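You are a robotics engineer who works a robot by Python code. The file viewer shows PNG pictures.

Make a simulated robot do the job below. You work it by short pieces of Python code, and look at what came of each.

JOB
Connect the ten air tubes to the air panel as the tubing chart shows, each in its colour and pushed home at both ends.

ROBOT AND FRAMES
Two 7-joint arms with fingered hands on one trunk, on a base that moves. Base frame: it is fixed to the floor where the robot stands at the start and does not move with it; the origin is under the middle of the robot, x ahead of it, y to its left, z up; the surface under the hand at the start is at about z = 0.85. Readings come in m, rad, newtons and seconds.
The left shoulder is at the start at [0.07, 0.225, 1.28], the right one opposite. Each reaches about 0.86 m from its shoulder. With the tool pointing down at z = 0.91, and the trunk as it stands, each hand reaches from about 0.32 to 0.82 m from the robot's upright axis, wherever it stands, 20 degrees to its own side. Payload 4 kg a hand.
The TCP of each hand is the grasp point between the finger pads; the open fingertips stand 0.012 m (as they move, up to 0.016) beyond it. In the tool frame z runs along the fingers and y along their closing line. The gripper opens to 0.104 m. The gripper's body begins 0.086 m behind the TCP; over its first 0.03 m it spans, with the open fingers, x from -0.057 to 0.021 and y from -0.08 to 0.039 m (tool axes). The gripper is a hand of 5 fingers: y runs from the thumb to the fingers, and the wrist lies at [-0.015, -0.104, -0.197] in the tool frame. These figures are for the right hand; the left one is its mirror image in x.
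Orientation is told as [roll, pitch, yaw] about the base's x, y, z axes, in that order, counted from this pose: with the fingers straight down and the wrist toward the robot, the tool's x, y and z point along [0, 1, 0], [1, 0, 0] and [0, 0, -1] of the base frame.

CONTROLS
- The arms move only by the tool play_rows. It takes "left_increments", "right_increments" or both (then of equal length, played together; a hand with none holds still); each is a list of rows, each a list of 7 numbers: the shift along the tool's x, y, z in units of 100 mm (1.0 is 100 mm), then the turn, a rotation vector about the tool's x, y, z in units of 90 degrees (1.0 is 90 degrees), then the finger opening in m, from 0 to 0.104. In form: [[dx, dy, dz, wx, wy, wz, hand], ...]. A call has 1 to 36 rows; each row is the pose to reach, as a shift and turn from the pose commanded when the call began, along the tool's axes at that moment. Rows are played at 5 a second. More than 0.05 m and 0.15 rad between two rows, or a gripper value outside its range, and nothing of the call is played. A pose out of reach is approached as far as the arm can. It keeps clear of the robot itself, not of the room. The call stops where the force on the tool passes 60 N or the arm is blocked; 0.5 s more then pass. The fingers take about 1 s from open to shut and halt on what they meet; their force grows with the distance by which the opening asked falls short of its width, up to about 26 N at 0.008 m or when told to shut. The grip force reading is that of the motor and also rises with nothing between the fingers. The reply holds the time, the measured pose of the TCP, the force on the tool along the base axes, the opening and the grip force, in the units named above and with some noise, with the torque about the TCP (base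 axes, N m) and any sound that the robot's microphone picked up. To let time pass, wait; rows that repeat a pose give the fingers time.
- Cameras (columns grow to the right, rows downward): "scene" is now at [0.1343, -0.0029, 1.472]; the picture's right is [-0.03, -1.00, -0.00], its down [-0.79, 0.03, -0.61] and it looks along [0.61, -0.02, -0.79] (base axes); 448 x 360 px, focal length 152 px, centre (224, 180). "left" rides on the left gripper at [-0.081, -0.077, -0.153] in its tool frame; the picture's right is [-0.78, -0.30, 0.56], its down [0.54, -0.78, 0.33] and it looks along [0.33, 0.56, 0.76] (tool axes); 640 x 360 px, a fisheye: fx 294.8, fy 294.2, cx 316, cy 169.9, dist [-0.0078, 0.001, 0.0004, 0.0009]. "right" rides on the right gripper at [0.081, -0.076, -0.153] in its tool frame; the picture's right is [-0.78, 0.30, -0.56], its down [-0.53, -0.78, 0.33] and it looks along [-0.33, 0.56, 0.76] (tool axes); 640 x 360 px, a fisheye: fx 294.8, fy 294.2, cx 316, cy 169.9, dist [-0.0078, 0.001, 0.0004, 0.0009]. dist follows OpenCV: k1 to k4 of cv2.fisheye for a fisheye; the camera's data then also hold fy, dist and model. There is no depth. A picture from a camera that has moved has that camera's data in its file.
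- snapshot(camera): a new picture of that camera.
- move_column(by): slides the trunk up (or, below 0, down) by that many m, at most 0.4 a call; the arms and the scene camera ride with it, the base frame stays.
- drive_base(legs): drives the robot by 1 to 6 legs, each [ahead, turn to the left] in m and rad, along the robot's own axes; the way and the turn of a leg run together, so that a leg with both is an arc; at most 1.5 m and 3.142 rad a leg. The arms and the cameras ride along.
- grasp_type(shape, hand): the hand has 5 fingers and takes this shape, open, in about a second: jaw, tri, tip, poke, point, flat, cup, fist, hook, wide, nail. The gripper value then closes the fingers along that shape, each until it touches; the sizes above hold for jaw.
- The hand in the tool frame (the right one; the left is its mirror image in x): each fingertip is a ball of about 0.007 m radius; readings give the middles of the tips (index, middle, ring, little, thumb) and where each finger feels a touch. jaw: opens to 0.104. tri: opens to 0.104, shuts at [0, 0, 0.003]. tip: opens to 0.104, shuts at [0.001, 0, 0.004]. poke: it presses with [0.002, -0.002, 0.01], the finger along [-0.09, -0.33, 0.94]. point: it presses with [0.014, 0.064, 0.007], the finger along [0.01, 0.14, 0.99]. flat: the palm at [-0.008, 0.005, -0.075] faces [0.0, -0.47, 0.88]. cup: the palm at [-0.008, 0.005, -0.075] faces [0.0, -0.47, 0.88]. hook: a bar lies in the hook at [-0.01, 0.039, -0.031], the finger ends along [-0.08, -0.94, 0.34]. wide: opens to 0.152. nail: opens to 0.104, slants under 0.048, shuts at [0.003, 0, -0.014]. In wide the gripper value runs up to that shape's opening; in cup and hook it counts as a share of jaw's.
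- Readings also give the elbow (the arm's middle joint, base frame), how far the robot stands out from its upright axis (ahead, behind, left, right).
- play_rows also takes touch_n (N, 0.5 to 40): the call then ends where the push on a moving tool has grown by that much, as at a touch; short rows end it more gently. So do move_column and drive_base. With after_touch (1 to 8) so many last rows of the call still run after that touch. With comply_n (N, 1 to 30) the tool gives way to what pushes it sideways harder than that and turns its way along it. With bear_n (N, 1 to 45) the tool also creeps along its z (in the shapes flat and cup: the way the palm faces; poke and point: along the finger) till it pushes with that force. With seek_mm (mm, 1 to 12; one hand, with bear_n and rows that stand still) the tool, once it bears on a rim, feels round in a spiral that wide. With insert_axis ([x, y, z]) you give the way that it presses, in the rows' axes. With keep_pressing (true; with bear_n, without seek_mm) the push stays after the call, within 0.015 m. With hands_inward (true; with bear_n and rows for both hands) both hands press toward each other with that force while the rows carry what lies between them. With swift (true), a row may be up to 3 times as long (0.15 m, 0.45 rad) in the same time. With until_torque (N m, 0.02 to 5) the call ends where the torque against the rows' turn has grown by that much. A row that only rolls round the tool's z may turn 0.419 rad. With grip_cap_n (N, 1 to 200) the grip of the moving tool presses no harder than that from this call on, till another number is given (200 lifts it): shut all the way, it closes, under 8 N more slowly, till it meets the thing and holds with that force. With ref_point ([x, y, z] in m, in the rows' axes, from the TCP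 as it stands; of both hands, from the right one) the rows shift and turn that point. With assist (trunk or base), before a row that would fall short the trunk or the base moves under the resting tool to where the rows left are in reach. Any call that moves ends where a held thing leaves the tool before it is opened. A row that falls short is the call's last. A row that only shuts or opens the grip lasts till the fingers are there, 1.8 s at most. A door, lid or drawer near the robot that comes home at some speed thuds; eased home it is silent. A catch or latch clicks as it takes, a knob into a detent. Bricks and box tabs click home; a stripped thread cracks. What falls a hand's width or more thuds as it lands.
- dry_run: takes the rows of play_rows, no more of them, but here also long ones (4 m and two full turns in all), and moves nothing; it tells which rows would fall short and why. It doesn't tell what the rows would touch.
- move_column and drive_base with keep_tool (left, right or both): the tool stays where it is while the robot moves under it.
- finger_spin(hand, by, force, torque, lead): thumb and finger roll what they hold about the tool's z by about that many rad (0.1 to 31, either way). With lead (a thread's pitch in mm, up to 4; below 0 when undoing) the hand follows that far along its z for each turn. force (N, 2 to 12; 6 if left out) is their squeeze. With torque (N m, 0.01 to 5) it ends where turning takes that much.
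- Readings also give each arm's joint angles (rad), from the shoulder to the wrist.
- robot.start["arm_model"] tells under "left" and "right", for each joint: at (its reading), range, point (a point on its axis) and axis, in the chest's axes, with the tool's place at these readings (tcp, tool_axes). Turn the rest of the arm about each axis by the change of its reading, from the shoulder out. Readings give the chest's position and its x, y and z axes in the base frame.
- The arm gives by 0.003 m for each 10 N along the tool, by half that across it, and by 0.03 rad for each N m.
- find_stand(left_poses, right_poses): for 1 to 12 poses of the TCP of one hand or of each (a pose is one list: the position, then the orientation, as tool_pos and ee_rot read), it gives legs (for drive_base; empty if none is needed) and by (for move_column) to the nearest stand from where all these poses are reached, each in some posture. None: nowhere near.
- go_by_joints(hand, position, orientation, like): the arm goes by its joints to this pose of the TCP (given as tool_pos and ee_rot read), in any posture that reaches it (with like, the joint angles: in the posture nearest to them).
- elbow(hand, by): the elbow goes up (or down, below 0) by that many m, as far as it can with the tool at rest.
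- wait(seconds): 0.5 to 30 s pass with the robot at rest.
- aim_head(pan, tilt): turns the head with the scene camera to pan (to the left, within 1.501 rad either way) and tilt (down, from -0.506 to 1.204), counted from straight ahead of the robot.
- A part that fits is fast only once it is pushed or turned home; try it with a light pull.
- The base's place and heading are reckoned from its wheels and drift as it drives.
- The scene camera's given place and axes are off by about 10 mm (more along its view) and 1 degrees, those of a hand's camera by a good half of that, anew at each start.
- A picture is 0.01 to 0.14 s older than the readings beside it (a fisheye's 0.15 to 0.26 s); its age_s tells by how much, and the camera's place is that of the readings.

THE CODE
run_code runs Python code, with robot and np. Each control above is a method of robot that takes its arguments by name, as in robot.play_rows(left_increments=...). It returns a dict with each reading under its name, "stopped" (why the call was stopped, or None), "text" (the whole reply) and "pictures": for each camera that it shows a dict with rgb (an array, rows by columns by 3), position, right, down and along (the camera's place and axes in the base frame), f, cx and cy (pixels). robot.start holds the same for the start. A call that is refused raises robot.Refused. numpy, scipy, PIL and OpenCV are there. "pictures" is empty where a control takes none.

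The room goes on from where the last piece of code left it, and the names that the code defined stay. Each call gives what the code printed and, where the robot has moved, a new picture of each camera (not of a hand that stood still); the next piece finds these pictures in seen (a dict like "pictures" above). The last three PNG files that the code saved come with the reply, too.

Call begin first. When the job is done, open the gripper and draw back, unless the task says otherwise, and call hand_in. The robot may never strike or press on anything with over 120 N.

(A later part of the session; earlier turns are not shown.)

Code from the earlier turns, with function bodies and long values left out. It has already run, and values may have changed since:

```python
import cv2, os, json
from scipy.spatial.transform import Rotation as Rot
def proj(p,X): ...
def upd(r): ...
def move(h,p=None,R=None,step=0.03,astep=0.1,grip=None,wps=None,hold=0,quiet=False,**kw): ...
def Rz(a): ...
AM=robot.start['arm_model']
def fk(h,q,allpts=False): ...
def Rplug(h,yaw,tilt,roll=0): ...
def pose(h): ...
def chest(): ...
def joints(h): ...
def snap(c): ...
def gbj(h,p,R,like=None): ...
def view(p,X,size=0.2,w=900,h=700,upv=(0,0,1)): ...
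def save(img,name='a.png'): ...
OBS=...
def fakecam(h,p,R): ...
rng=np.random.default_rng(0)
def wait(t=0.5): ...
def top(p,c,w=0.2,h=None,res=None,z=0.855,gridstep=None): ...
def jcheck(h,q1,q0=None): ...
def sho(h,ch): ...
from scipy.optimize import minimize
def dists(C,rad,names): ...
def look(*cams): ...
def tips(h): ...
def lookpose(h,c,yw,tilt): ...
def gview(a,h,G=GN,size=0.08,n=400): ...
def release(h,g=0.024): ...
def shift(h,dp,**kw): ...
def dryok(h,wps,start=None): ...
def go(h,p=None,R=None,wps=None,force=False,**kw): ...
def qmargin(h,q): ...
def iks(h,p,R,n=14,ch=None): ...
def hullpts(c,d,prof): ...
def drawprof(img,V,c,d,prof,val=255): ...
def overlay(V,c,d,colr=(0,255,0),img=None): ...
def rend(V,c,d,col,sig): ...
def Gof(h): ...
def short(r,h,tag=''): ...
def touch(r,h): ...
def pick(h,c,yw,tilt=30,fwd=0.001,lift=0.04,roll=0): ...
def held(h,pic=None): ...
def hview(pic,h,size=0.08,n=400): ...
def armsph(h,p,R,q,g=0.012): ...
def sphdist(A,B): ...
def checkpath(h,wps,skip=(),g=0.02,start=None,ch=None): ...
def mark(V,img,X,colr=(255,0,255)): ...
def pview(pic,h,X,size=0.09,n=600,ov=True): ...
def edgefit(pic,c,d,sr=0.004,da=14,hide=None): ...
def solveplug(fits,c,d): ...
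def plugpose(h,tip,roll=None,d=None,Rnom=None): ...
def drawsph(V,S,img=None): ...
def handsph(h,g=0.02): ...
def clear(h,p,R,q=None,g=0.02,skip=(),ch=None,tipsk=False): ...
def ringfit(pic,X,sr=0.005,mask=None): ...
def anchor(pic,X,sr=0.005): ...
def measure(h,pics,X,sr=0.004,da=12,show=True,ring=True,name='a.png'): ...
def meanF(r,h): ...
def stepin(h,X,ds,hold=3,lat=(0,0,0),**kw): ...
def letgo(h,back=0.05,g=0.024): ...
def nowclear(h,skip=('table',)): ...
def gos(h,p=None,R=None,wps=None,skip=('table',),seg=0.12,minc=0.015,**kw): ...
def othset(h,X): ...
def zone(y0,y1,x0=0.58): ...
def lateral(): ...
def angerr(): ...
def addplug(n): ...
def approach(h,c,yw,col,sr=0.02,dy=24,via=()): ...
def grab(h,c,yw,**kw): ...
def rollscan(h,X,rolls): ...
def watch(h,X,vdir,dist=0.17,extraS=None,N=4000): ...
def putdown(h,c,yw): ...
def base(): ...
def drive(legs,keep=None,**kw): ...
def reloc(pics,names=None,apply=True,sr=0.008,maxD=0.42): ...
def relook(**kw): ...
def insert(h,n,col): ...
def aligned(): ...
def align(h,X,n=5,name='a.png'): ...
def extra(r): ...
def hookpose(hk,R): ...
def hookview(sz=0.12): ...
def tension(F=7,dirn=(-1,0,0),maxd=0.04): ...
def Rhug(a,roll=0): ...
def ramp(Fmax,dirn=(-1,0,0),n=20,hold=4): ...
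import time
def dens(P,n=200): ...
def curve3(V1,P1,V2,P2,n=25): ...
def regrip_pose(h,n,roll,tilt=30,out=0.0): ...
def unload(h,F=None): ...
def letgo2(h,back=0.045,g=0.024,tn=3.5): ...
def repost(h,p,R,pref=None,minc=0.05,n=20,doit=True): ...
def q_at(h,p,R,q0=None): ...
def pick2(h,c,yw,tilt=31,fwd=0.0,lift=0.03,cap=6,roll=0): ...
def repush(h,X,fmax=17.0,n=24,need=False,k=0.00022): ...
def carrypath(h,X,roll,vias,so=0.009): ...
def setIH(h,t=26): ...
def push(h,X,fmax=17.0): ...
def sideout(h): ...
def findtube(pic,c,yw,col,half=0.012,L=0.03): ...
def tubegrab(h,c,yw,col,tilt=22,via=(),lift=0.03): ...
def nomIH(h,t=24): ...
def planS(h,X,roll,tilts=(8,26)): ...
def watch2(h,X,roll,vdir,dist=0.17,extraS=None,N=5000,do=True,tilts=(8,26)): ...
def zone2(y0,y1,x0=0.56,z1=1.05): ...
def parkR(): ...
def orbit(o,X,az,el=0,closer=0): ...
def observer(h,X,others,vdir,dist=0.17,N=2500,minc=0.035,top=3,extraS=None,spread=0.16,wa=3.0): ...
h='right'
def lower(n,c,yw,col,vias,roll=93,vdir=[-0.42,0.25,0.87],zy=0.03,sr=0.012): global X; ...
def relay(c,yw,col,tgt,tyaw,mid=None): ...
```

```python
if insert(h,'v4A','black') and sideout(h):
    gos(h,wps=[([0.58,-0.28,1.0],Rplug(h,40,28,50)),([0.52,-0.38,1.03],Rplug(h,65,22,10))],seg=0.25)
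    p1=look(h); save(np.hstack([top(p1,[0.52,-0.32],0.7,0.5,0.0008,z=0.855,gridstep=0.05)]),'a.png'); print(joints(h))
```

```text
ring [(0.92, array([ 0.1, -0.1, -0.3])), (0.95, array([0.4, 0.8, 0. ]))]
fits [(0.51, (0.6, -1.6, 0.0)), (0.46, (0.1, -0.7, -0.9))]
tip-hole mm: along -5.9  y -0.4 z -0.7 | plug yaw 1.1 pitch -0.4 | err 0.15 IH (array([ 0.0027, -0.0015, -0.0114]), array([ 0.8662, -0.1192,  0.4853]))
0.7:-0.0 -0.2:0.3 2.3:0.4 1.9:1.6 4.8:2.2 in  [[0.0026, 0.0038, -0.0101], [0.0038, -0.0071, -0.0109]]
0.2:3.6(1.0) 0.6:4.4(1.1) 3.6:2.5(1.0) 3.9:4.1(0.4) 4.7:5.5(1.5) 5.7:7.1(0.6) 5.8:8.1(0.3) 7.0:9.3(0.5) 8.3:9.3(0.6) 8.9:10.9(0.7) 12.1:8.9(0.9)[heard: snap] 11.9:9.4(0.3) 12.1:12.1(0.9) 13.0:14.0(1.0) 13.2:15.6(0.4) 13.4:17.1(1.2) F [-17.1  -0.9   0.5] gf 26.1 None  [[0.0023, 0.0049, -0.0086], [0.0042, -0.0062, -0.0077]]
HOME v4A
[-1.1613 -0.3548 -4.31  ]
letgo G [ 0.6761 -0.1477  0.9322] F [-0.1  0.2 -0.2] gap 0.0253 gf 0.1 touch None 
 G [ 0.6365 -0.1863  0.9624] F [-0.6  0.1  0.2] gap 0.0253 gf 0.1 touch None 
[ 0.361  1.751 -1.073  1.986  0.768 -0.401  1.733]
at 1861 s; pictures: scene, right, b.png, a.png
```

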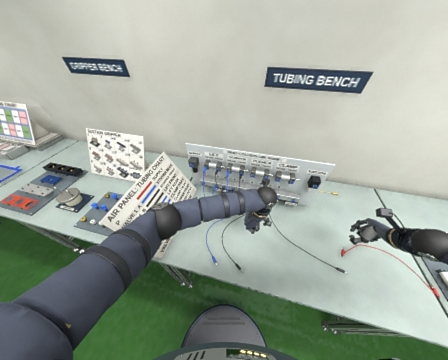

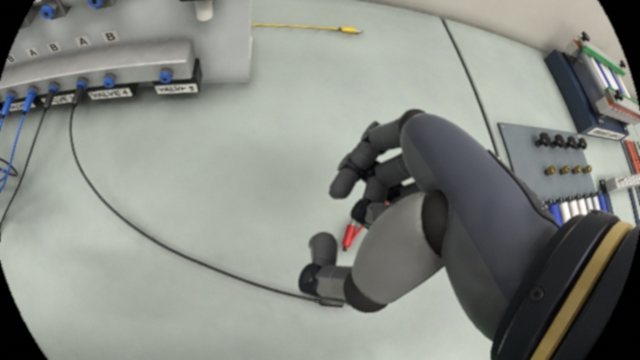

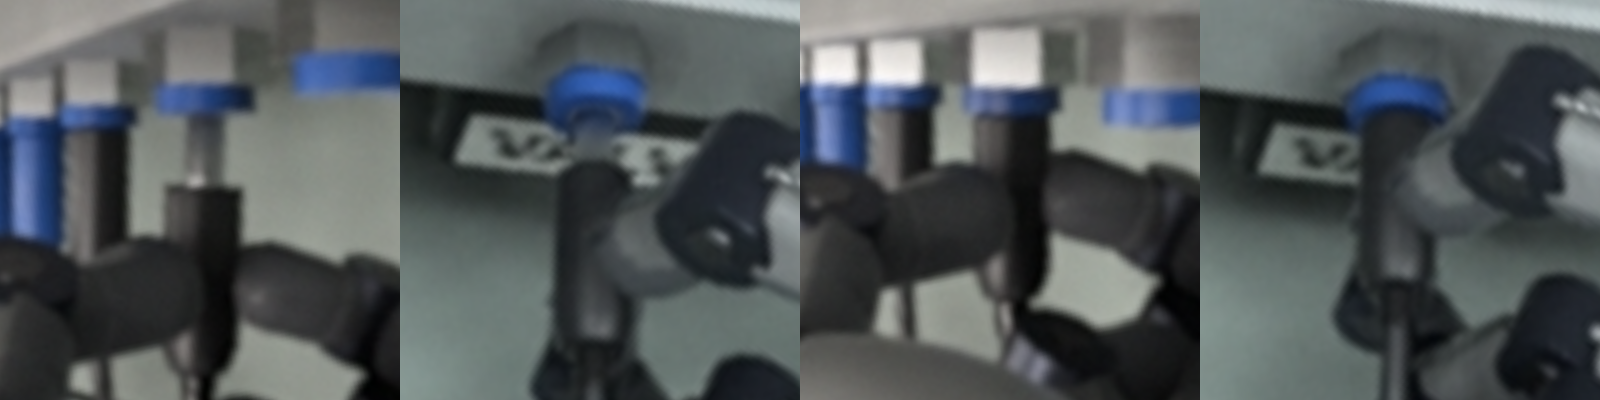

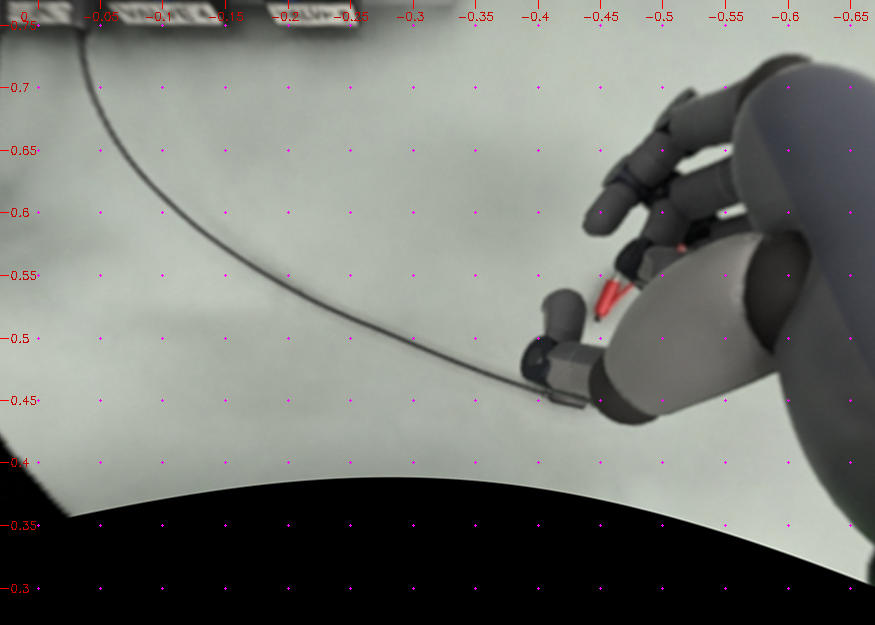

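```python
print({k:(np.round(v[0],3).tolist(),np.round(v[1],3).tolist()) for k,v in OBS.items() if not k.startswith(('c_','p_','chart'))})
r=wait(); print([l for l in r['text'].split('\n') if 'out' in l or 'chest' in l or 'base' in l or 'column' in l or 'elbow' in l])
pts=fk('right',joints('right'),True)[2]; print(np.linalg.norm(pts[3]-pts[1]),np.linalg.norm(pts[5]-pts[3]),sho('right',chest()),chest())
```

```text
{'table': ([0.285, -3.0, 0.8], [1.04, 3.0, 0.85]), 'wall': ([1.03, -3.0, 0.0], [2, 3, 3]), 'panel': ([0.762, -0.34, 0.85], [0.78, 0.38, 1.17]), 'cyl': ([0.729, -0.305, 1.043], [0.78, 0.352, 1.09]), 'man': ([0.729, -0.25, 0.885], [0.78, 0.305, 0.947]), 'conv': ([0.35, -1.5, 0.85], [0.75, -0.8, 0.9]), 'conv2': ([0.75, -1.5, 0.85], [1.04, -0.92, 1.05]), 'grp': ([0.35, 0.54, 0.85], [0.68, 1.2, 0.89]), 'pbase': ([0.77, -0.34, 0.85], [0.872, 0.366, 0.86]), 'gusL0': ([0.77, 0.308, 0.85], [0.862, 0.318, 0.92]), 'gusR0': ([0.77, -0.296, 0.85], [0.862, -0.286, 0.92]), 'gusL1': ([0.77, 0.308, 0.92], [0.842, 0.318, 0.99]), 'gusR1': ([0.77, -0.296, 0.92], [0.842, -0.286, 0.99]), 'gusL2': ([0.77, 0.308, 0.99], [0.822, 0.318, 1.06]), 'gusR2': ([0.77, -0.296, 0.99], [0.822, -0.286, 1.06]), 'gusL3': ([0.77, 0.308, 1.06], [0.802, 0.318, 1.13]), 'gusR3': ([0.77, -0.296, 1.06], [0.802, -0.286, 1.13]), 'supb': ([0.735, 0.308, 1.005], [0.78, 0.345, 1.05]), 'ejb': ([0.74, -0.293, 1.01], [0.78, -0.273, 1.05])}
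['left_elbow: [0.2634, 0.2827, 1.2296]', 'right_elbow: [0.3264, -0.4816, 1.4311]', 'stands out: [0.505, 0.27, 0.308, 0.615]', 'chest position: [0.021, -0.0165, 1.3863]', 'chest axes: [[0.893, 0.4501, 0.0], [-0.4501, 0.893, 0.0002], [0.0001, -0.0002, 1.0]]']
0.33064773045528867 0.31061684761875236 [ 0.1405 -0.2195  1.3863] (array([ 0.0199, -0.0172,  1.3863]), array([[ 0.972 , -0.2349,  0.0001],
       [ 0.2349,  0.972 , -0.0002],
       [ 0.    ,  0.0002,  1.    ]]))
at 1862 s; pictures: scene
```

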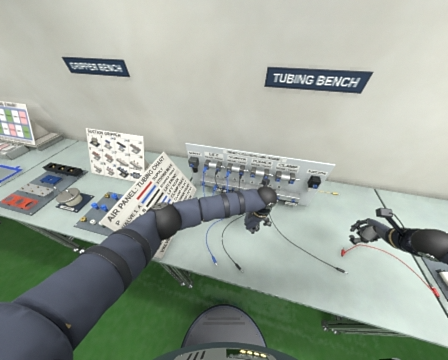

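```python
def optpinch(c,xmax,zmin,yawr=(100,150),tries=6,verbose=True):
    h='right'; names=[n for n in OBS if n!='table' and not n.startswith(('chart','c_','p_'))]; rg=np.array(AM[h]['range']); out=[]
    bnds=[(0.0,xmax),(-0.50,-0.2),(0.3,1.4),(zmin,1.40)]+[(a+0.15,b-0.15) for a,b in rg]+[(-0.1,0.035)]+[tuple(np.radians(yawr)),tuple(np.radians([20,35])),tuple(np.radians([-6,8]))]; bnds[7]=(0.45,2.3)
    def ev(x):
        cc,Cm=np.array([x[0],x[1],x[3]]),Rz(x[2]); P,Rt,pts,_=fk(h,x[4:11],True); p=Cm@P+cc; R=Cm@Rt; pts=pts@Cm.T+cc
        s=handsph(h,0.02); s[[0,1,2,14],2]=[-0.014,-0.014,-0.018,-0.018]; C=p+s[:,:3]@R.T
        A=np.array([pts[3]+(pts[5]-pts[3])*t for t in np.linspace(0,1,13)]+[pts[1]+(pts[3]-pts[1])*t for t in np.linspace(0.3,1,6)])
        return p,R,np.r_[C,A],np.r_[s[:,3],np.linspace(0.058,0.046,13),np.full(6,0.06)]
    def eq(x):
        p,R,_,_=ev(x); Rd=Rplug(h,*np.degrees(x[12:15])); return np.r_[p+R@Gof(h)-c,0.2*Rot.from_matrix(R@Rd.T).as_rotvec()]
    def ineq(x):
        p,R,C,rad=ev(x); return np.r_[dists(C,rad,names)-x[11],(C[:,2]-rad)[19:]-0.88]
    for k in range(tries):
        x0=np.r_[xmax,-0.42,0.9,zmin,np.array([1.0,0.8,-1.5,0.8,0,0.3,1.5])+rng.normal(0,0.5,7),-0.03,np.radians([130,30,0])]; x0=np.clip(x0,[b[0] for b in bnds],[b[1] for b in bnds])
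        s=minimize(lambda x:-x[11]*10-0.02*x[7],x0,method='SLSQP',bounds=bnds,constraints=[dict(type='eq',fun=eq),dict(type='ineq',fun=ineq)],options=dict(maxiter=60))
        if np.linalg.norm(eq(s.x))<1e-3 and ineq(s.x).min()>-1e-3: out.append(s.x)
    out.sort(key=lambda x:-x[11])
    for x in out[:2]: print(xmax,zmin,'clear',x[11].round(3),'base',x[:2].round(3),np.degrees(x[2]).round(),x[3].round(3),'q',x[4:11].round(2),'ypr',np.degrees(x[12:]).round())
    if not out: print(xmax,zmin,'none')
    return out
t0=time.time()
for xm,zm in ((0.16,1.15),(0.16,1.25),(0.13,1.15),(0.18,1.25)): optpinch(np.array([0.928,-0.178,0.857]),xm,zm,tries=5)
print(time.time()-t0)
```

```text
0.16 1.15 clear 0.028 base [ 0.16 -0.49] 73.0 1.205 q [ 1.56  1.34 -2.36  1.04 -0.01  0.34  2.71] ypr [121.  35.   5.]
0.16 1.15 clear 0.028 base [ 0.16  -0.463] 55.0 1.15 q [ 1.4   1.01 -1.79  0.96  2.15 -0.55  0.3 ] ypr [120.  34.   7.]
0.16 1.25 clear 0.027 base [ 0.16  -0.475] 70.0 1.25 q [ 0.86  1.27 -1.48  0.92 -0.41  0.37  2.85] ypr [121.  35.   4.]
0.16 1.25 clear 0.027 base [ 0.16  -0.484] 74.0 1.25 q [ 0.61  1.33 -1.22  0.94 -0.43  0.38  2.85] ypr [121.  35.   4.]
0.13 1.15 clear 0.027 base [ 0.13  -0.473] 76.0 1.15 q [ 0.94  1.54 -1.49  1.03 -0.41  0.47  2.85] ypr [123.  35.   1.]
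0.13 1.15 clear 0.027 base [ 0.13  -0.481] 78.0 1.15 q [ 0.36  1.55 -0.9   1.02 -0.41  0.47  2.85] ypr [123.  35.   1.]
0.18 1.25 clear 0.028 base [ 0.18  -0.442] 55.0 1.25 q [ 1.36  0.95 -2.17  0.93 -0.07  0.31  2.71] ypr [121.  34.   5.]
0.18 1.25 clear 0.026 base [ 0.18  -0.413] 61.0 1.279 q [ 0.71  1.14 -1.19  0.99 -0.81  0.37  2.59] ypr [138.  20.  -6.]
31.744266986846924
at 1862 s; pictures: none, as the robot has not moved
```

```python
for xm,zm in ((0.13,1.28),(0.11,1.24),(0.14,1.32),(0.12,1.25)): optpinch(np.array([0.928,-0.178,0.857]),xm,zm,tries=4,yawr=(100,130))
```

```text
0.13 1.28 clear 0.013 base [ 0.13  -0.479] 73.0 1.28 q [ 0.46  1.09 -0.81  0.61 -0.41  0.5   2.41] ypr [124.  35.  -6.]
0.13 1.28 clear 0.013 base [ 0.13  -0.479] 73.0 1.28 q [ 0.46  1.09 -0.81  0.61 -0.41  0.5   2.41] ypr [124.  35.  -6.]
0.11 1.24 clear 0.011 base [ 0.11  -0.476] 73.0 1.24 q [ 0.55  1.15 -0.86  0.6  -0.46  0.57  2.49] ypr [125.  35.  -6.]
0.11 1.24 clear 0.011 base [ 0.11  -0.476] 73.0 1.24 q [ 0.55  1.15 -0.86  0.6  -0.46  0.57  2.49] ypr [125.  35.  -6.]
0.14 1.32 clear 0.005 base [ 0.14  -0.466] 73.0 1.32 q [ 0.39  1.03 -0.78  0.57 -0.27  0.46  2.28] ypr [121.  35.  -6.]
0.14 1.32 clear 0.005 base [ 0.14  -0.465] 73.0 1.32 q [ 0.4   1.03 -0.8   0.57 -0.26  0.46  2.27] ypr [121.  35.  -6.]
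0.12 1.25 clear 0.015 base [ 0.12  -0.483] 73.0 1.25 q [ 0.52  1.13 -0.84  0.62 -0.47  0.54  2.49] ypr [125.  35.  -6.]
0.12 1.25 clear 0.015 base [ 0.12  -0.483] 73.0 1.25 q [ 0.51  1.13 -0.82  0.62 -0.48  0.55  2.49] ypr [125.  35.  -6.]
at 1862 s; pictures: none, as the robot has not moved
```

```python
p,R=pose('left'); gos('left',wps=[(p+[-0.04,0.02,0.08],R),([0.46,0.20,1.16],Rplug('left',-40,35,25))],seg=0.25)
gos('right',[0.52,-0.30,1.14],Rplug('right',65,30,20),seg=0.25)
drive([[-0.30,0]]); b=base(); print(pose('left')[0],pose('right')[0])
c0,Cm=chest(); T=np.array([b[0],b[1],0.85])
ob=observer('left',T,[armsph('right',*pose('right'),joints('right'))],Cm@np.array([0.15,0.85,0.5]),0.42,N=3000,top=4,spread=0.2)
for o in ob: print(dryok('left',[o[:2]]),checkpath('left',[o[:2]]))
```

```text
base [-0.271  -0.0864 13.7497  1.3853] None 
[0.1688 0.133  1.16  ] [ 0.231  -0.3678  1.1405]
obs 1.33 [-0.3629  0.1352  0.9369] [-0.06  0.88  0.47] 0.412 [-0.38  1.36 -1.31  1.75 -0.19  0.69  2.32] 0.524
obs 1.35 [-0.3315  0.1601  0.8846] [-0.    0.88  0.47] 0.392 [-0.01  1.36 -1.63  1.78 -0.11  0.42  2.12] 0.524
obs 1.38 [-0.2822  0.1702  0.8853] [0.02 0.88 0.47] 0.409 [ 0.39  1.34 -2.13  1.8   0.77  0.54  1.44] 0.513
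(True, 'every row is in reach') ((0.285, 'chart14', 4), 0.083, array([-0.75,  1.31, -0.87,  1.75,  2.75, -0.72, -0.67]))
(True, 'every row is in reach') ((0.283, 'chart14', 4), 0.006, array([-0.51,  1.34, -1.05,  1.78,  2.7 , -0.45, -0.75]))
(True, 'every row is in reach') ((0.283, 'chart14', 4), 0.0169, array([-0.9 ,  1.26, -0.59,  1.8 , -0.15,  0.42,  2.17]))
(False, 'left hand would fall short: row 5, 6, 7, 8 (row 5: joint 4 at its end (1 is at the shoulder); short by 0.045 m and 0.035 rad; another posture of the arm reaches the last pose; with assist the robot looks for a place from which the rows are in reach)') ((0.282, 'chart14', 4), 0.0463, array([-0.24,  1.69, -1.5 ,  1.99,  0.6 ,  0.27,  1.58]))
at 1870 s; pictures: scene, right, left
```

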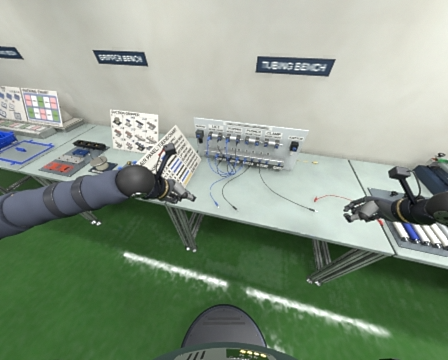

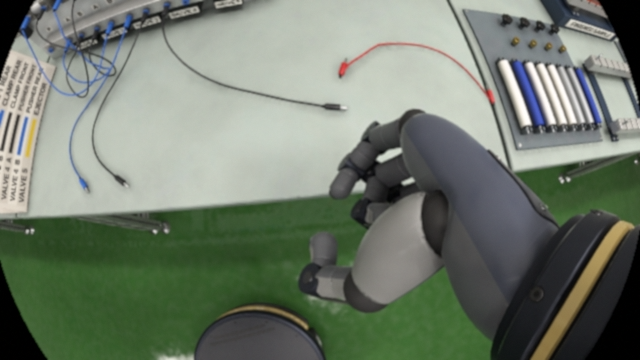

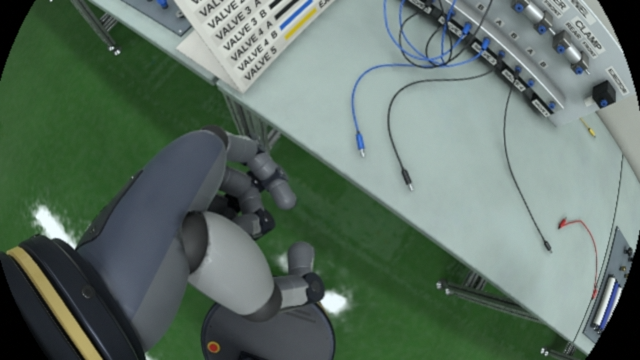

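```python
W_=[([0.13,0.20,0.98],Rplug('left',-125,45,0))]; print(dryok('left',W_),checkpath('left',W_))
cam=fakecam('left',*W_[0]); print(cam['position'],[proj(cam,[b[0],b[1],z]).round() for z in (0.6,0.85,1.1)])
gos('left',wps=W_,seg=0.3); pl=look('left')
V=view(pl,[b[0],b[1],0.85],1.1,900,900); im=V['rgb'].copy()
for z in (0.7,0.85,1.0):
    P=np.array([[b[0]+0.14*np.cos(a),b[1]+0.14*np.sin(a),z] for a in np.linspace(0,6.3,40)]); cv2.polylines(im,[proj(V,P).astype(np.int32)],False,(255,0,255),1)
save(im,'a.png')
```

```text
(True, 'every row is in reach') ((0.14, 'chart12', 17), 0.0, array([ 0.65,  0.82, -0.97,  1.32,  2.06, -1.13, -0.58]))
[0.0961 0.2859 1.1455] [array([502., 311.]), array([585., 269.]), array([697., 184.])]
at 1876 s; pictures: scene, left, a.png
```

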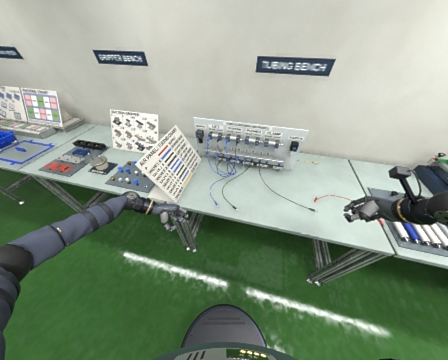

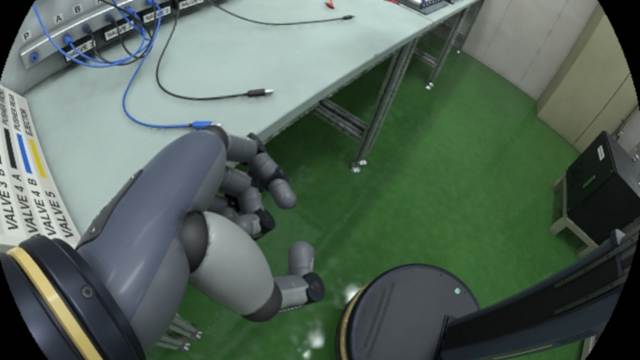

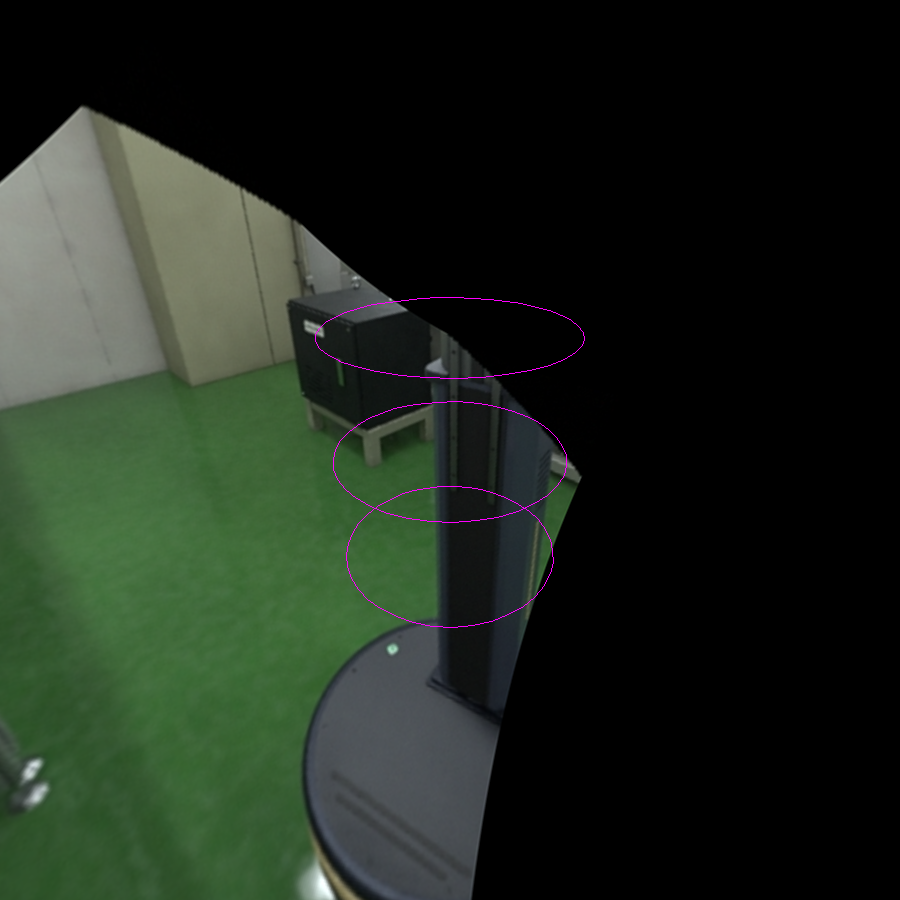

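```python
W_=[([0.10,0.20,0.98],Rplug('left',-130,72,0))]; print(dryok('left',W_),checkpath('left',W_))
gos('left',wps=W_,seg=0.3); pl=look('left')
V=view(pl,[b[0],b[1],1.05],0.9,800,800); im=V['rgb'].copy()
for z in (0.95,1.05,1.15):
    P=np.array([[b[0]+0.14*np.cos(a),b[1]+0.14*np.sin(a),z] for a in np.linspace(0,6.3,40)]); cv2.polylines(im,[proj(V,P).astype(np.int32)],False,(255,0,255),1)
save(im,'a.png'); print(pl['position'])
```

```text
(True, 'every row is in reach') ((0.119, 'chart13', 19), 0.0, array([ 0.65,  0.63, -0.95,  0.86,  2.31, -1.59, -0.67]))
[0.1201 0.337  1.1147]
at 1877 s; pictures: scene, left, a.png
```

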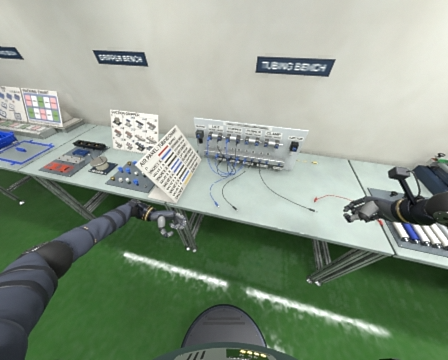

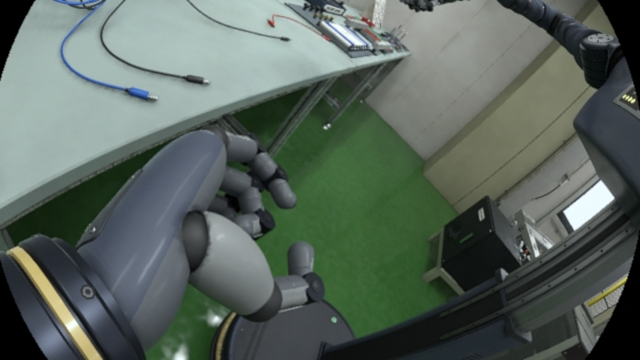

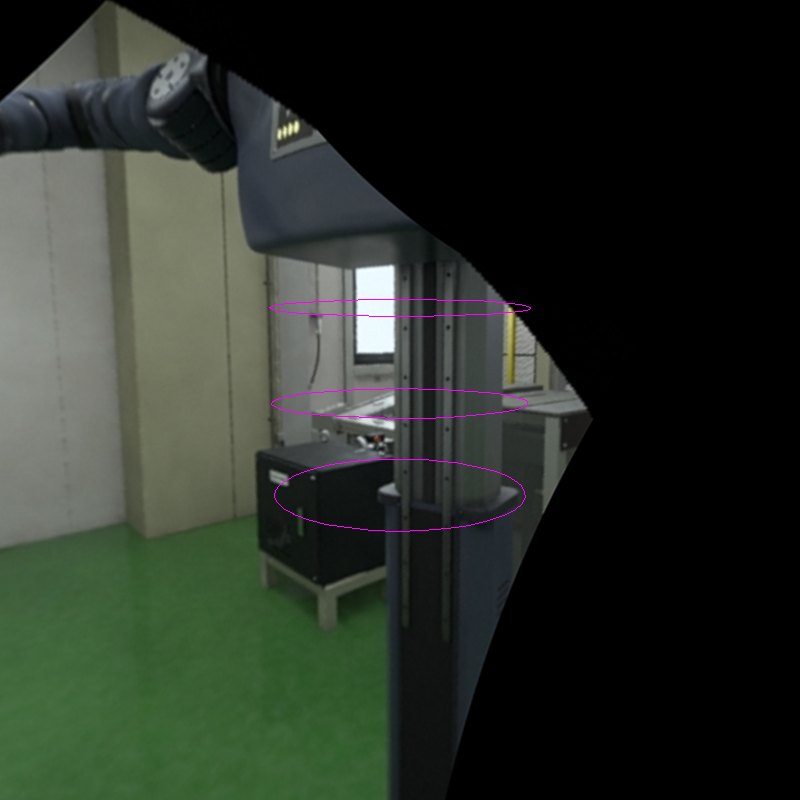

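```python
gos('left',wps=[([0.10,0.18,1.08],Rplug('left',-90,45,10)),([0.16,0.14,1.20],Rplug('left',-45,40,30))],seg=0.3)
p,R=pose('right'); gos('right',p+[0,0.03,0.06],R)
b=base(); tgt=np.array([0.185,-0.44]); d=tgt-b[:2]; a=np.arctan2(d[1],d[0])
drive([[0,a-np.radians(b[2])],[np.linalg.norm(d)-0.12,0]])
b=base(); drive([[0,np.radians(-5-b[2])]])
print(pose('left')[0],pose('right')[0],joints('left'),joints('right'))
gos('left',[0.58,-0.14,1.10],Rplug('left',-45,30,20),seg=0.3)
relook(sr=0.015); relook(sr=0.004); print(base())
```

```text
base [  0.1021  -0.3672 -37.0888   1.3853] None 
base [ 0.1005 -0.3656 -5.2113  1.3866] None 
[ 0.5813 -0.2901  1.1999] [ 0.4916 -0.766   1.2021] [ 1.276  1.045 -1.265  2.241  1.18  -1.199  2.145] [ 0.487  1.852 -0.628  2.215  1.503 -0.806  1.503]
reloc [0.0042 0.0125 0.0092] n 4 err px 0.14
reloc [ 0.0004 -0.0001 -0.0007] n 7 err px 0.09
[ 0.0921 -0.3717 -5.7355  1.3863]
at 1894 s; pictures: scene, right, left
```

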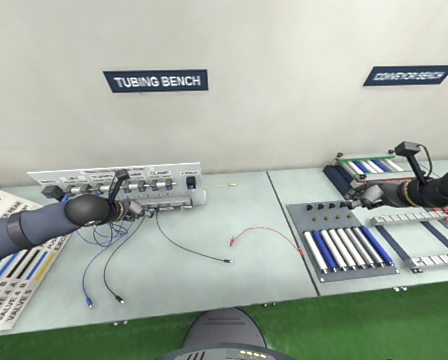

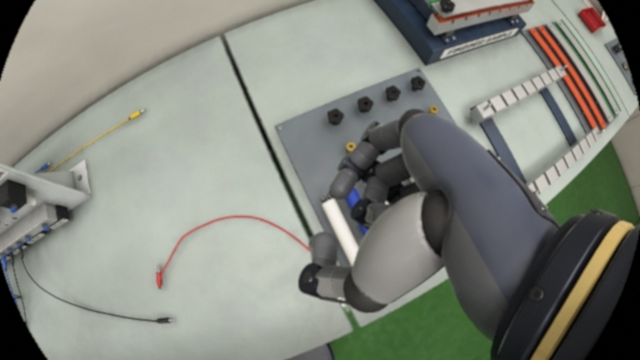

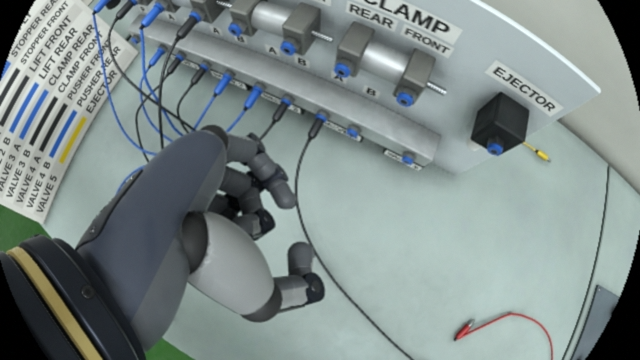

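```python
gos('left',[0.50,-0.10,1.15],Rplug('left',-40,35,25),seg=0.3)
h='right'; W_=[([0.50,-0.80,1.02],Rplug(h,40,30,0))]; print(dryok(h,W_),checkpath(h,W_))
gos(h,wps=W_,seg=0.3); p1=look(h)
save(top(p1,[0.52,-0.62],0.5,0.4,0.0006,z=0.855,gridstep=0.05),'a.png'); print(joints(h))
```

```text
ik warn 0.0298 [ 0.95  1.78 -1.26  2.46  0.94 -0.9   2.29]
(True, 'every row is in reach') ((0.124, 'conv', 0), 0.0, array([ 0.33,  1.51, -1.05,  2.12,  0.07, -0.74,  2.37]))
[ 0.307  1.497 -1.021  2.124  0.079 -0.757  2.363]
at 1897 s; pictures: scene, right, left, a.png
```

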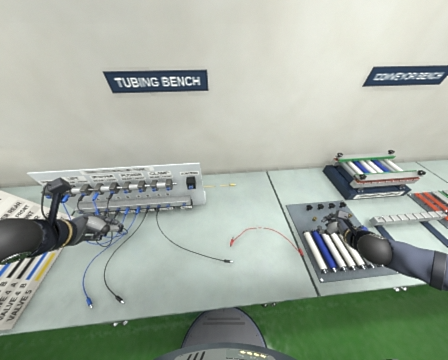

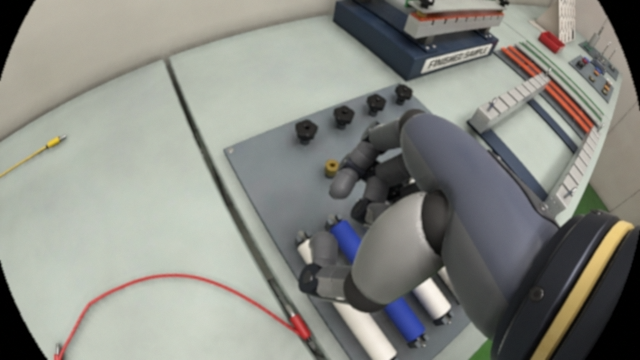

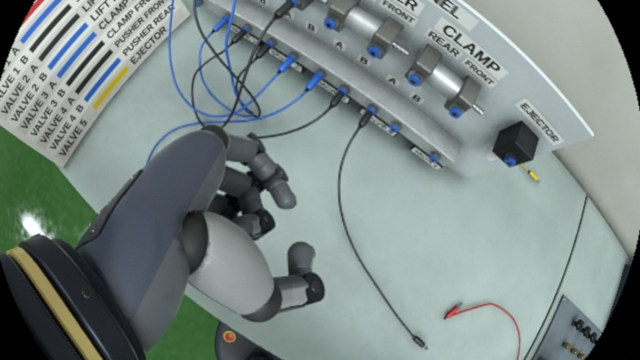

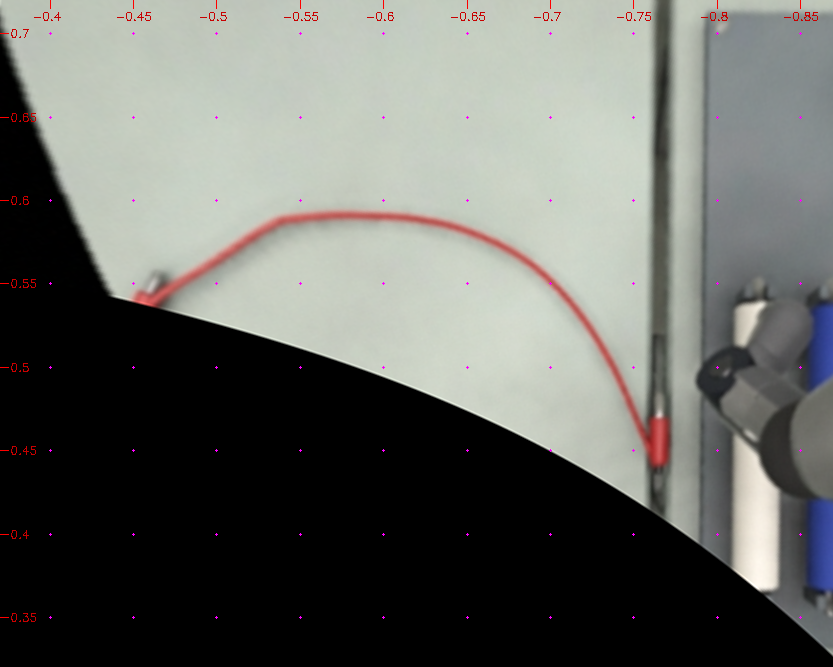

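```python
def carrytube(h,pts,tilt=22,step=0.012):
    G=Gof(h); W_=[]
    for g_,yw_ in pts: R_=Rplug(h,yw_,tilt,0); W_.append((np.array(g_)-R_@G,R_))
    return gos(h,wps=W_,step=step,astep=0.07,seg=0.3,minc=0.008)
tubegrab(h,[0.515,-0.728],30,'red',lift=0.03)
p,R=pose(h); r=move(h,p+[-0.03,0,0.075],R,step=0.006,touch_n=3,quiet=True); short(r,h); p1=look(h)
save(view(p1,[0.47,-0.75,0.88],0.25,700,500)['rgb'],'a.png')
```

```text
tube [ 0.5151 -0.7282  0.853 ] 31.5 shift 0.0002
down G [ 0.5154 -0.7273  0.8571] F [-0.1 -0.1  1.6] gap 0.0201 gf 0.0 touch  [[-0.0028, 0.0197, -0.0078], -] STOP stopped in row 4 (right hand): the force on the tool changed by as muc
shut G [ 0.5156 -0.7279  0.8579] F [-0.6  0.1  3.3] gap 0.0001 gf 4.8 touch  [-, [-0.0002, -0.0054, -0.0068]] 
8mm G [ 0.5162 -0.7277  0.8644] F [-0.3 -0.  -0.7] gap 0.0001 gf 2.8 touch None 
lift G [ 0.5146 -0.7268  0.8872] F [0.4 1.2 0.1] gap 0.0001 gf 2.5 touch None 
 G [ 0.4846 -0.7288  0.963 ] F [ 0.6 -0.1  1.3] gap 0.0001 gf 2.4 touch None
at 1911 s; pictures: scene, right, b.png, a.png
```

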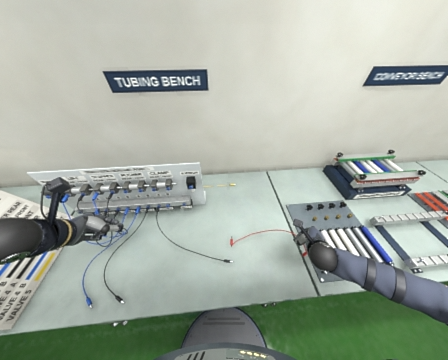

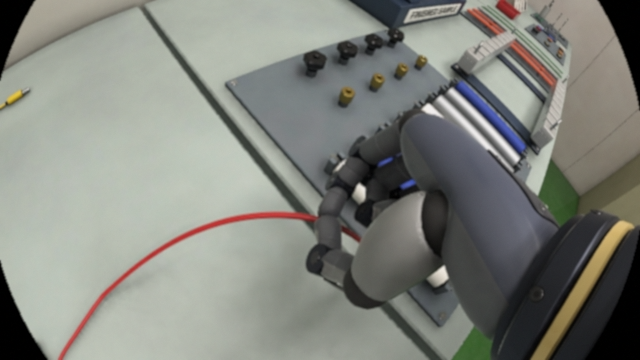

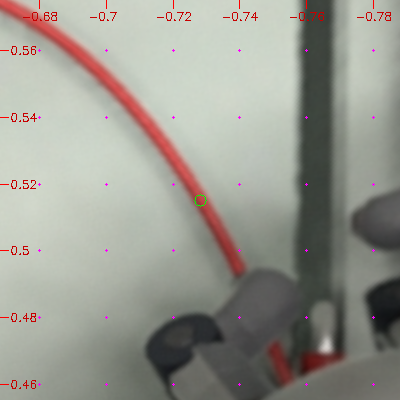

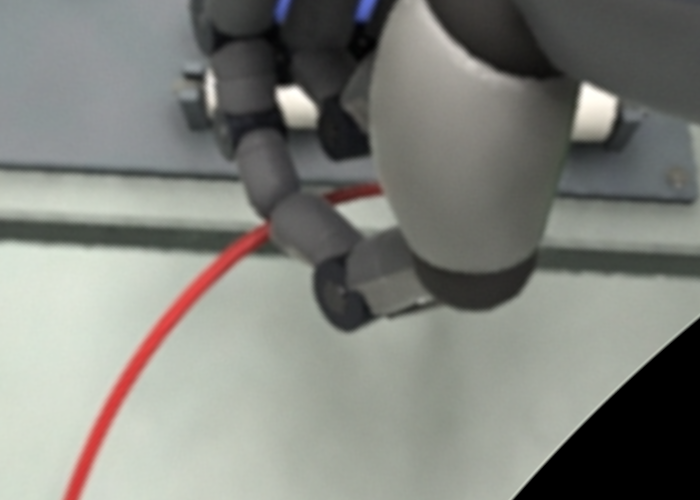

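```python
carrytube(h,[([0.42,-0.65,0.96],60),([0.40,-0.62,0.905],75),([0.40,-0.56,0.866],80)])
release(h); shift(h,[0.02,-0.03,0.10],step=0.015,quiet=True)
p1,ps=look(h,'scene'); save(np.hstack([top(q_,[0.48,-0.55],0.5,0.4,0.0007,z=0.855,gridstep=0.05) for q_ in (p1,ps)]),'a.png'); print(joints(h))
```

```text
[ 0.319  1.182 -1.274  2.269 -0.101 -0.81   1.812]
at 1921 s; pictures: scene, right, a.png
```

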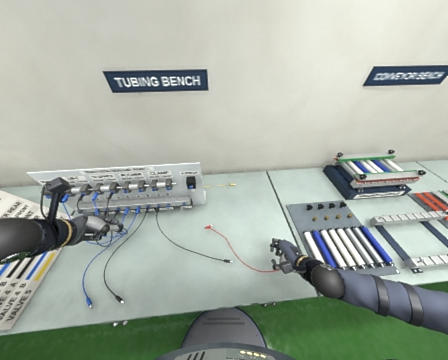

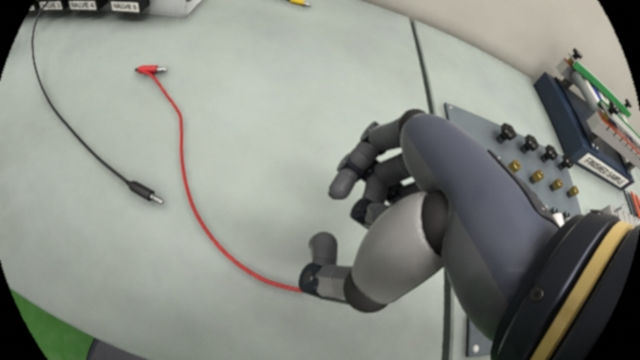

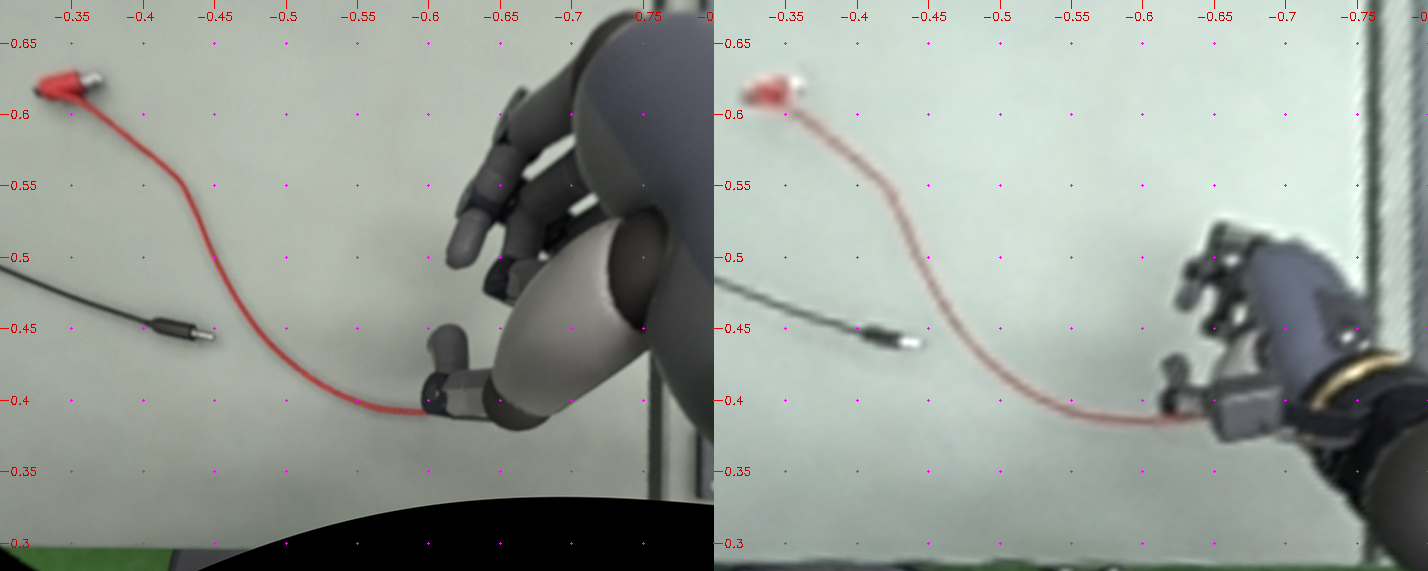

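```python
tubegrab(h,[0.578,-0.392],50,'red',lift=0.03)
carrytube(h,[([0.56,-0.39,0.975],55),([0.44,-0.32,0.975],75),([0.365,-0.27,0.96],92),([0.36,-0.28,0.90],92),([0.36,-0.33,0.866],92)])
release(h); shift(h,[0.04,-0.04,0.10],step=0.015,quiet=True)
gos(h,[0.55,-0.55,1.05],Rplug(h,75,25,0),seg=0.25)
p1,ps=look(h,'scene'); save(np.hstack([top(q_,[0.48,-0.45],0.6,0.4,0.0007,z=0.855,gridstep=0.05) for q_ in (p1,ps)]),'a.png'); print(joints(h))
```

```text
tube [ 0.5813 -0.3948  0.853 ] 52.3 shift 0.0043
down G [ 0.58   -0.3947  0.8574] F [0.4 0.5 1.3] gap 0.0199 gf 0.0 touch  [[-0.002, 0.0197, -0.0085], [-0.0027, -0.0206, -0.0069]] STOP stopped in row 4 (right hand): the force on the tool changed by as muc
shut G [ 0.5809 -0.3961  0.8582] F [-0.   0.2  2.5] gap 0.0 gf 2.9 touch  [-, [-0.001, -0.0039, -0.0067]] 
8mm G [ 0.5814 -0.3967  0.864 ] F [ 0.1 -0.3 -0.6] gap 0.0 gf 3.0 touch None 
lift G [ 0.5817 -0.3958  0.8882] F [0.1 0.5 0.3] gap 0.0 gf 3.0 touch None 
[ 0.759  0.974 -1.236  2.197  0.391 -1.038  1.649]
at 1949 s; pictures: scene, right, b.png, a.png
```

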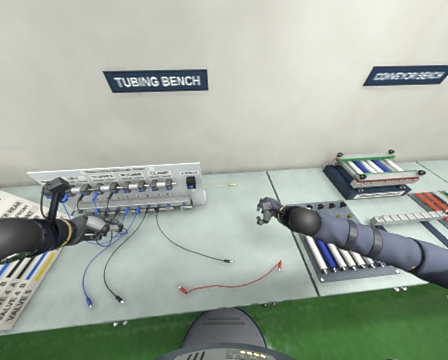

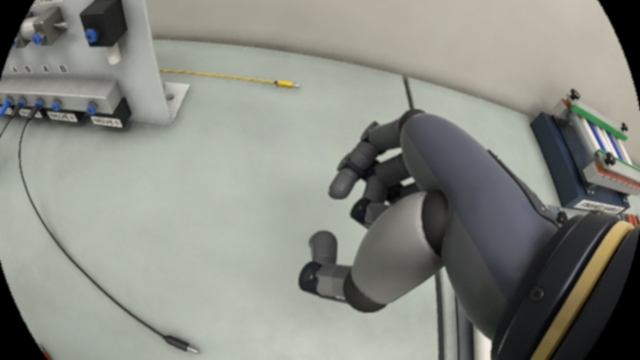

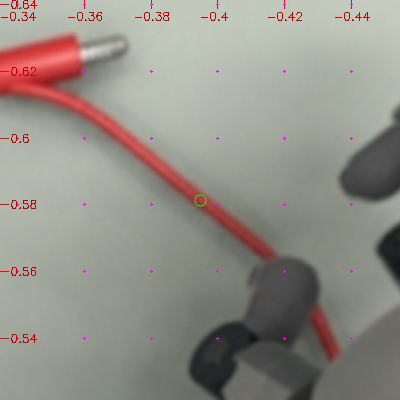

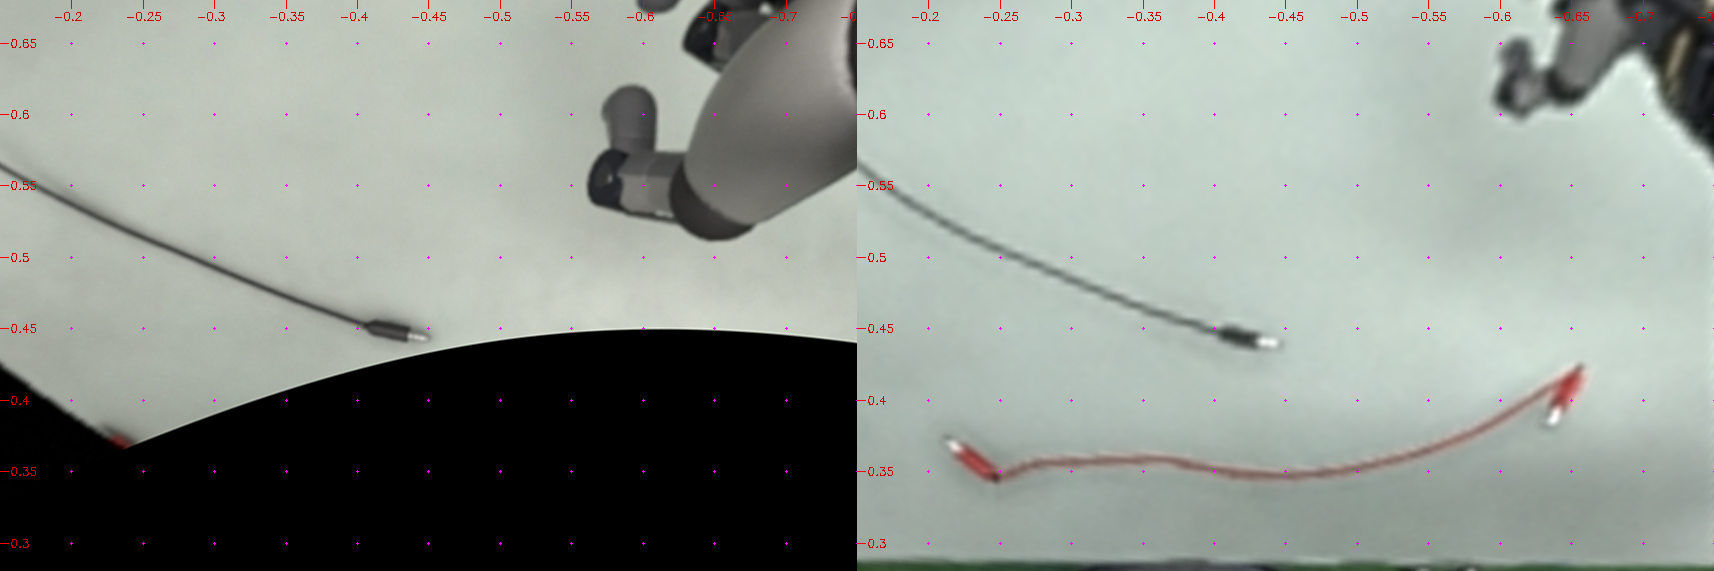

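```python
gos('right',[0.48,-0.72,1.15],Rplug(h,50,30,10),seg=0.25)
b=base(); tgt=np.array([0.185,-0.44]); d=tgt-b[:2]; a=np.arctan2(d[1],d[0])
drive([[0,a-np.radians(b[2])]]); drive([[np.linalg.norm(d),0]])
b=base(); drive([[0,np.radians(20-b[2])]])
print(pose('left')[0],pose('right')[0],joints('left'),joints('right'))
x=relook(sr=0.015); print(base())
```

```text
base [  0.0929  -0.3718 -36.0583   1.3863] None 
base [  0.1881  -0.4406 -36.0508   1.3862] None 
base [ 0.1856 -0.439  19.5735  1.3865] None 
[ 0.439  -0.0171  1.1492] [ 0.6868 -0.5889  1.1487] [ 1.101  1.773 -1.398  2.512  0.939 -0.929  2.267] [ 0.773  1.662 -1.044  2.395  0.895 -0.859  1.833]
reloc: too few 1
[ 0.1855 -0.4387 19.5353  1.3865]
at 1958 s; pictures: scene, right, left
```

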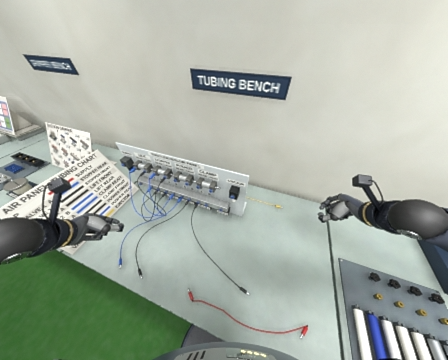

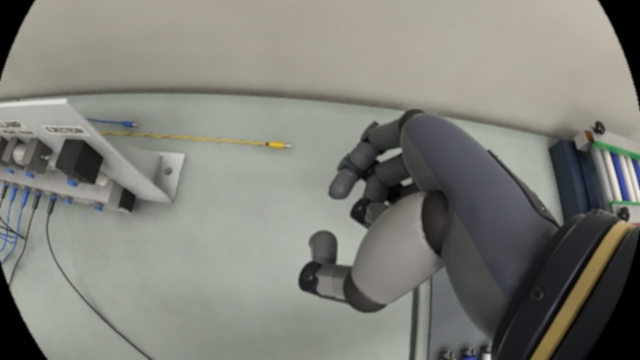

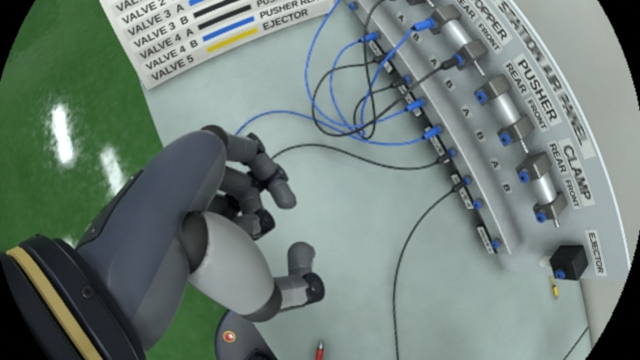

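```python
drive([[0,np.radians(40.5)]],keep='right'); print(pose('left')[0],pose('right')[0],joints('right'))
gos(h,[0.60,-0.33,1.08],Rplug(h,75,35,0),seg=0.25)
relook(sr=0.015); relook(sr=0.004); print(base())
r=upd(robot.move_column(by=-0.135,keep_tool='right')); print(base(),r['stopped'],pose('left')[0],nowclear('left',()),joints('right'))
relook(sr=0.004)
```

```text
base [ 0.1847 -0.4383 46.6541  1.3858] None cut short: leg 1
[0.2196 0.0535 1.149 ] [ 0.6862 -0.5903  1.1481] [ 0.902  2.491 -1.693  2.498  0.595 -0.304  2.077]
Traceback (most recent call last):
  File "code233", line 3, in <module>
    gos(h,[0.60,-0.33,1.08],Rplug(h,75,35,0),seg=0.25)
    ~~~^^^^^^^^^^^^^^^^^^^^^^^^^^^^^^^^^^^^^^^^^^^^^^^
  File "code71", line 5, in gos
    if not ok: raise Exception(t)
               ^^^^^^^^^^^^^^^^^^
Exception: right hand would fall short: row 1, 2, 3, 4, 5, 6, 7 (row 1: joint 4 at its end (1 is at the shoulder); short by 0.035 m and 0.017 rad; the last pose is in reach with the trunk moved by 0.05 m; with assist the robot looks for a place from which the rows are in reach)
at 1963 s; pictures: scene, left
```

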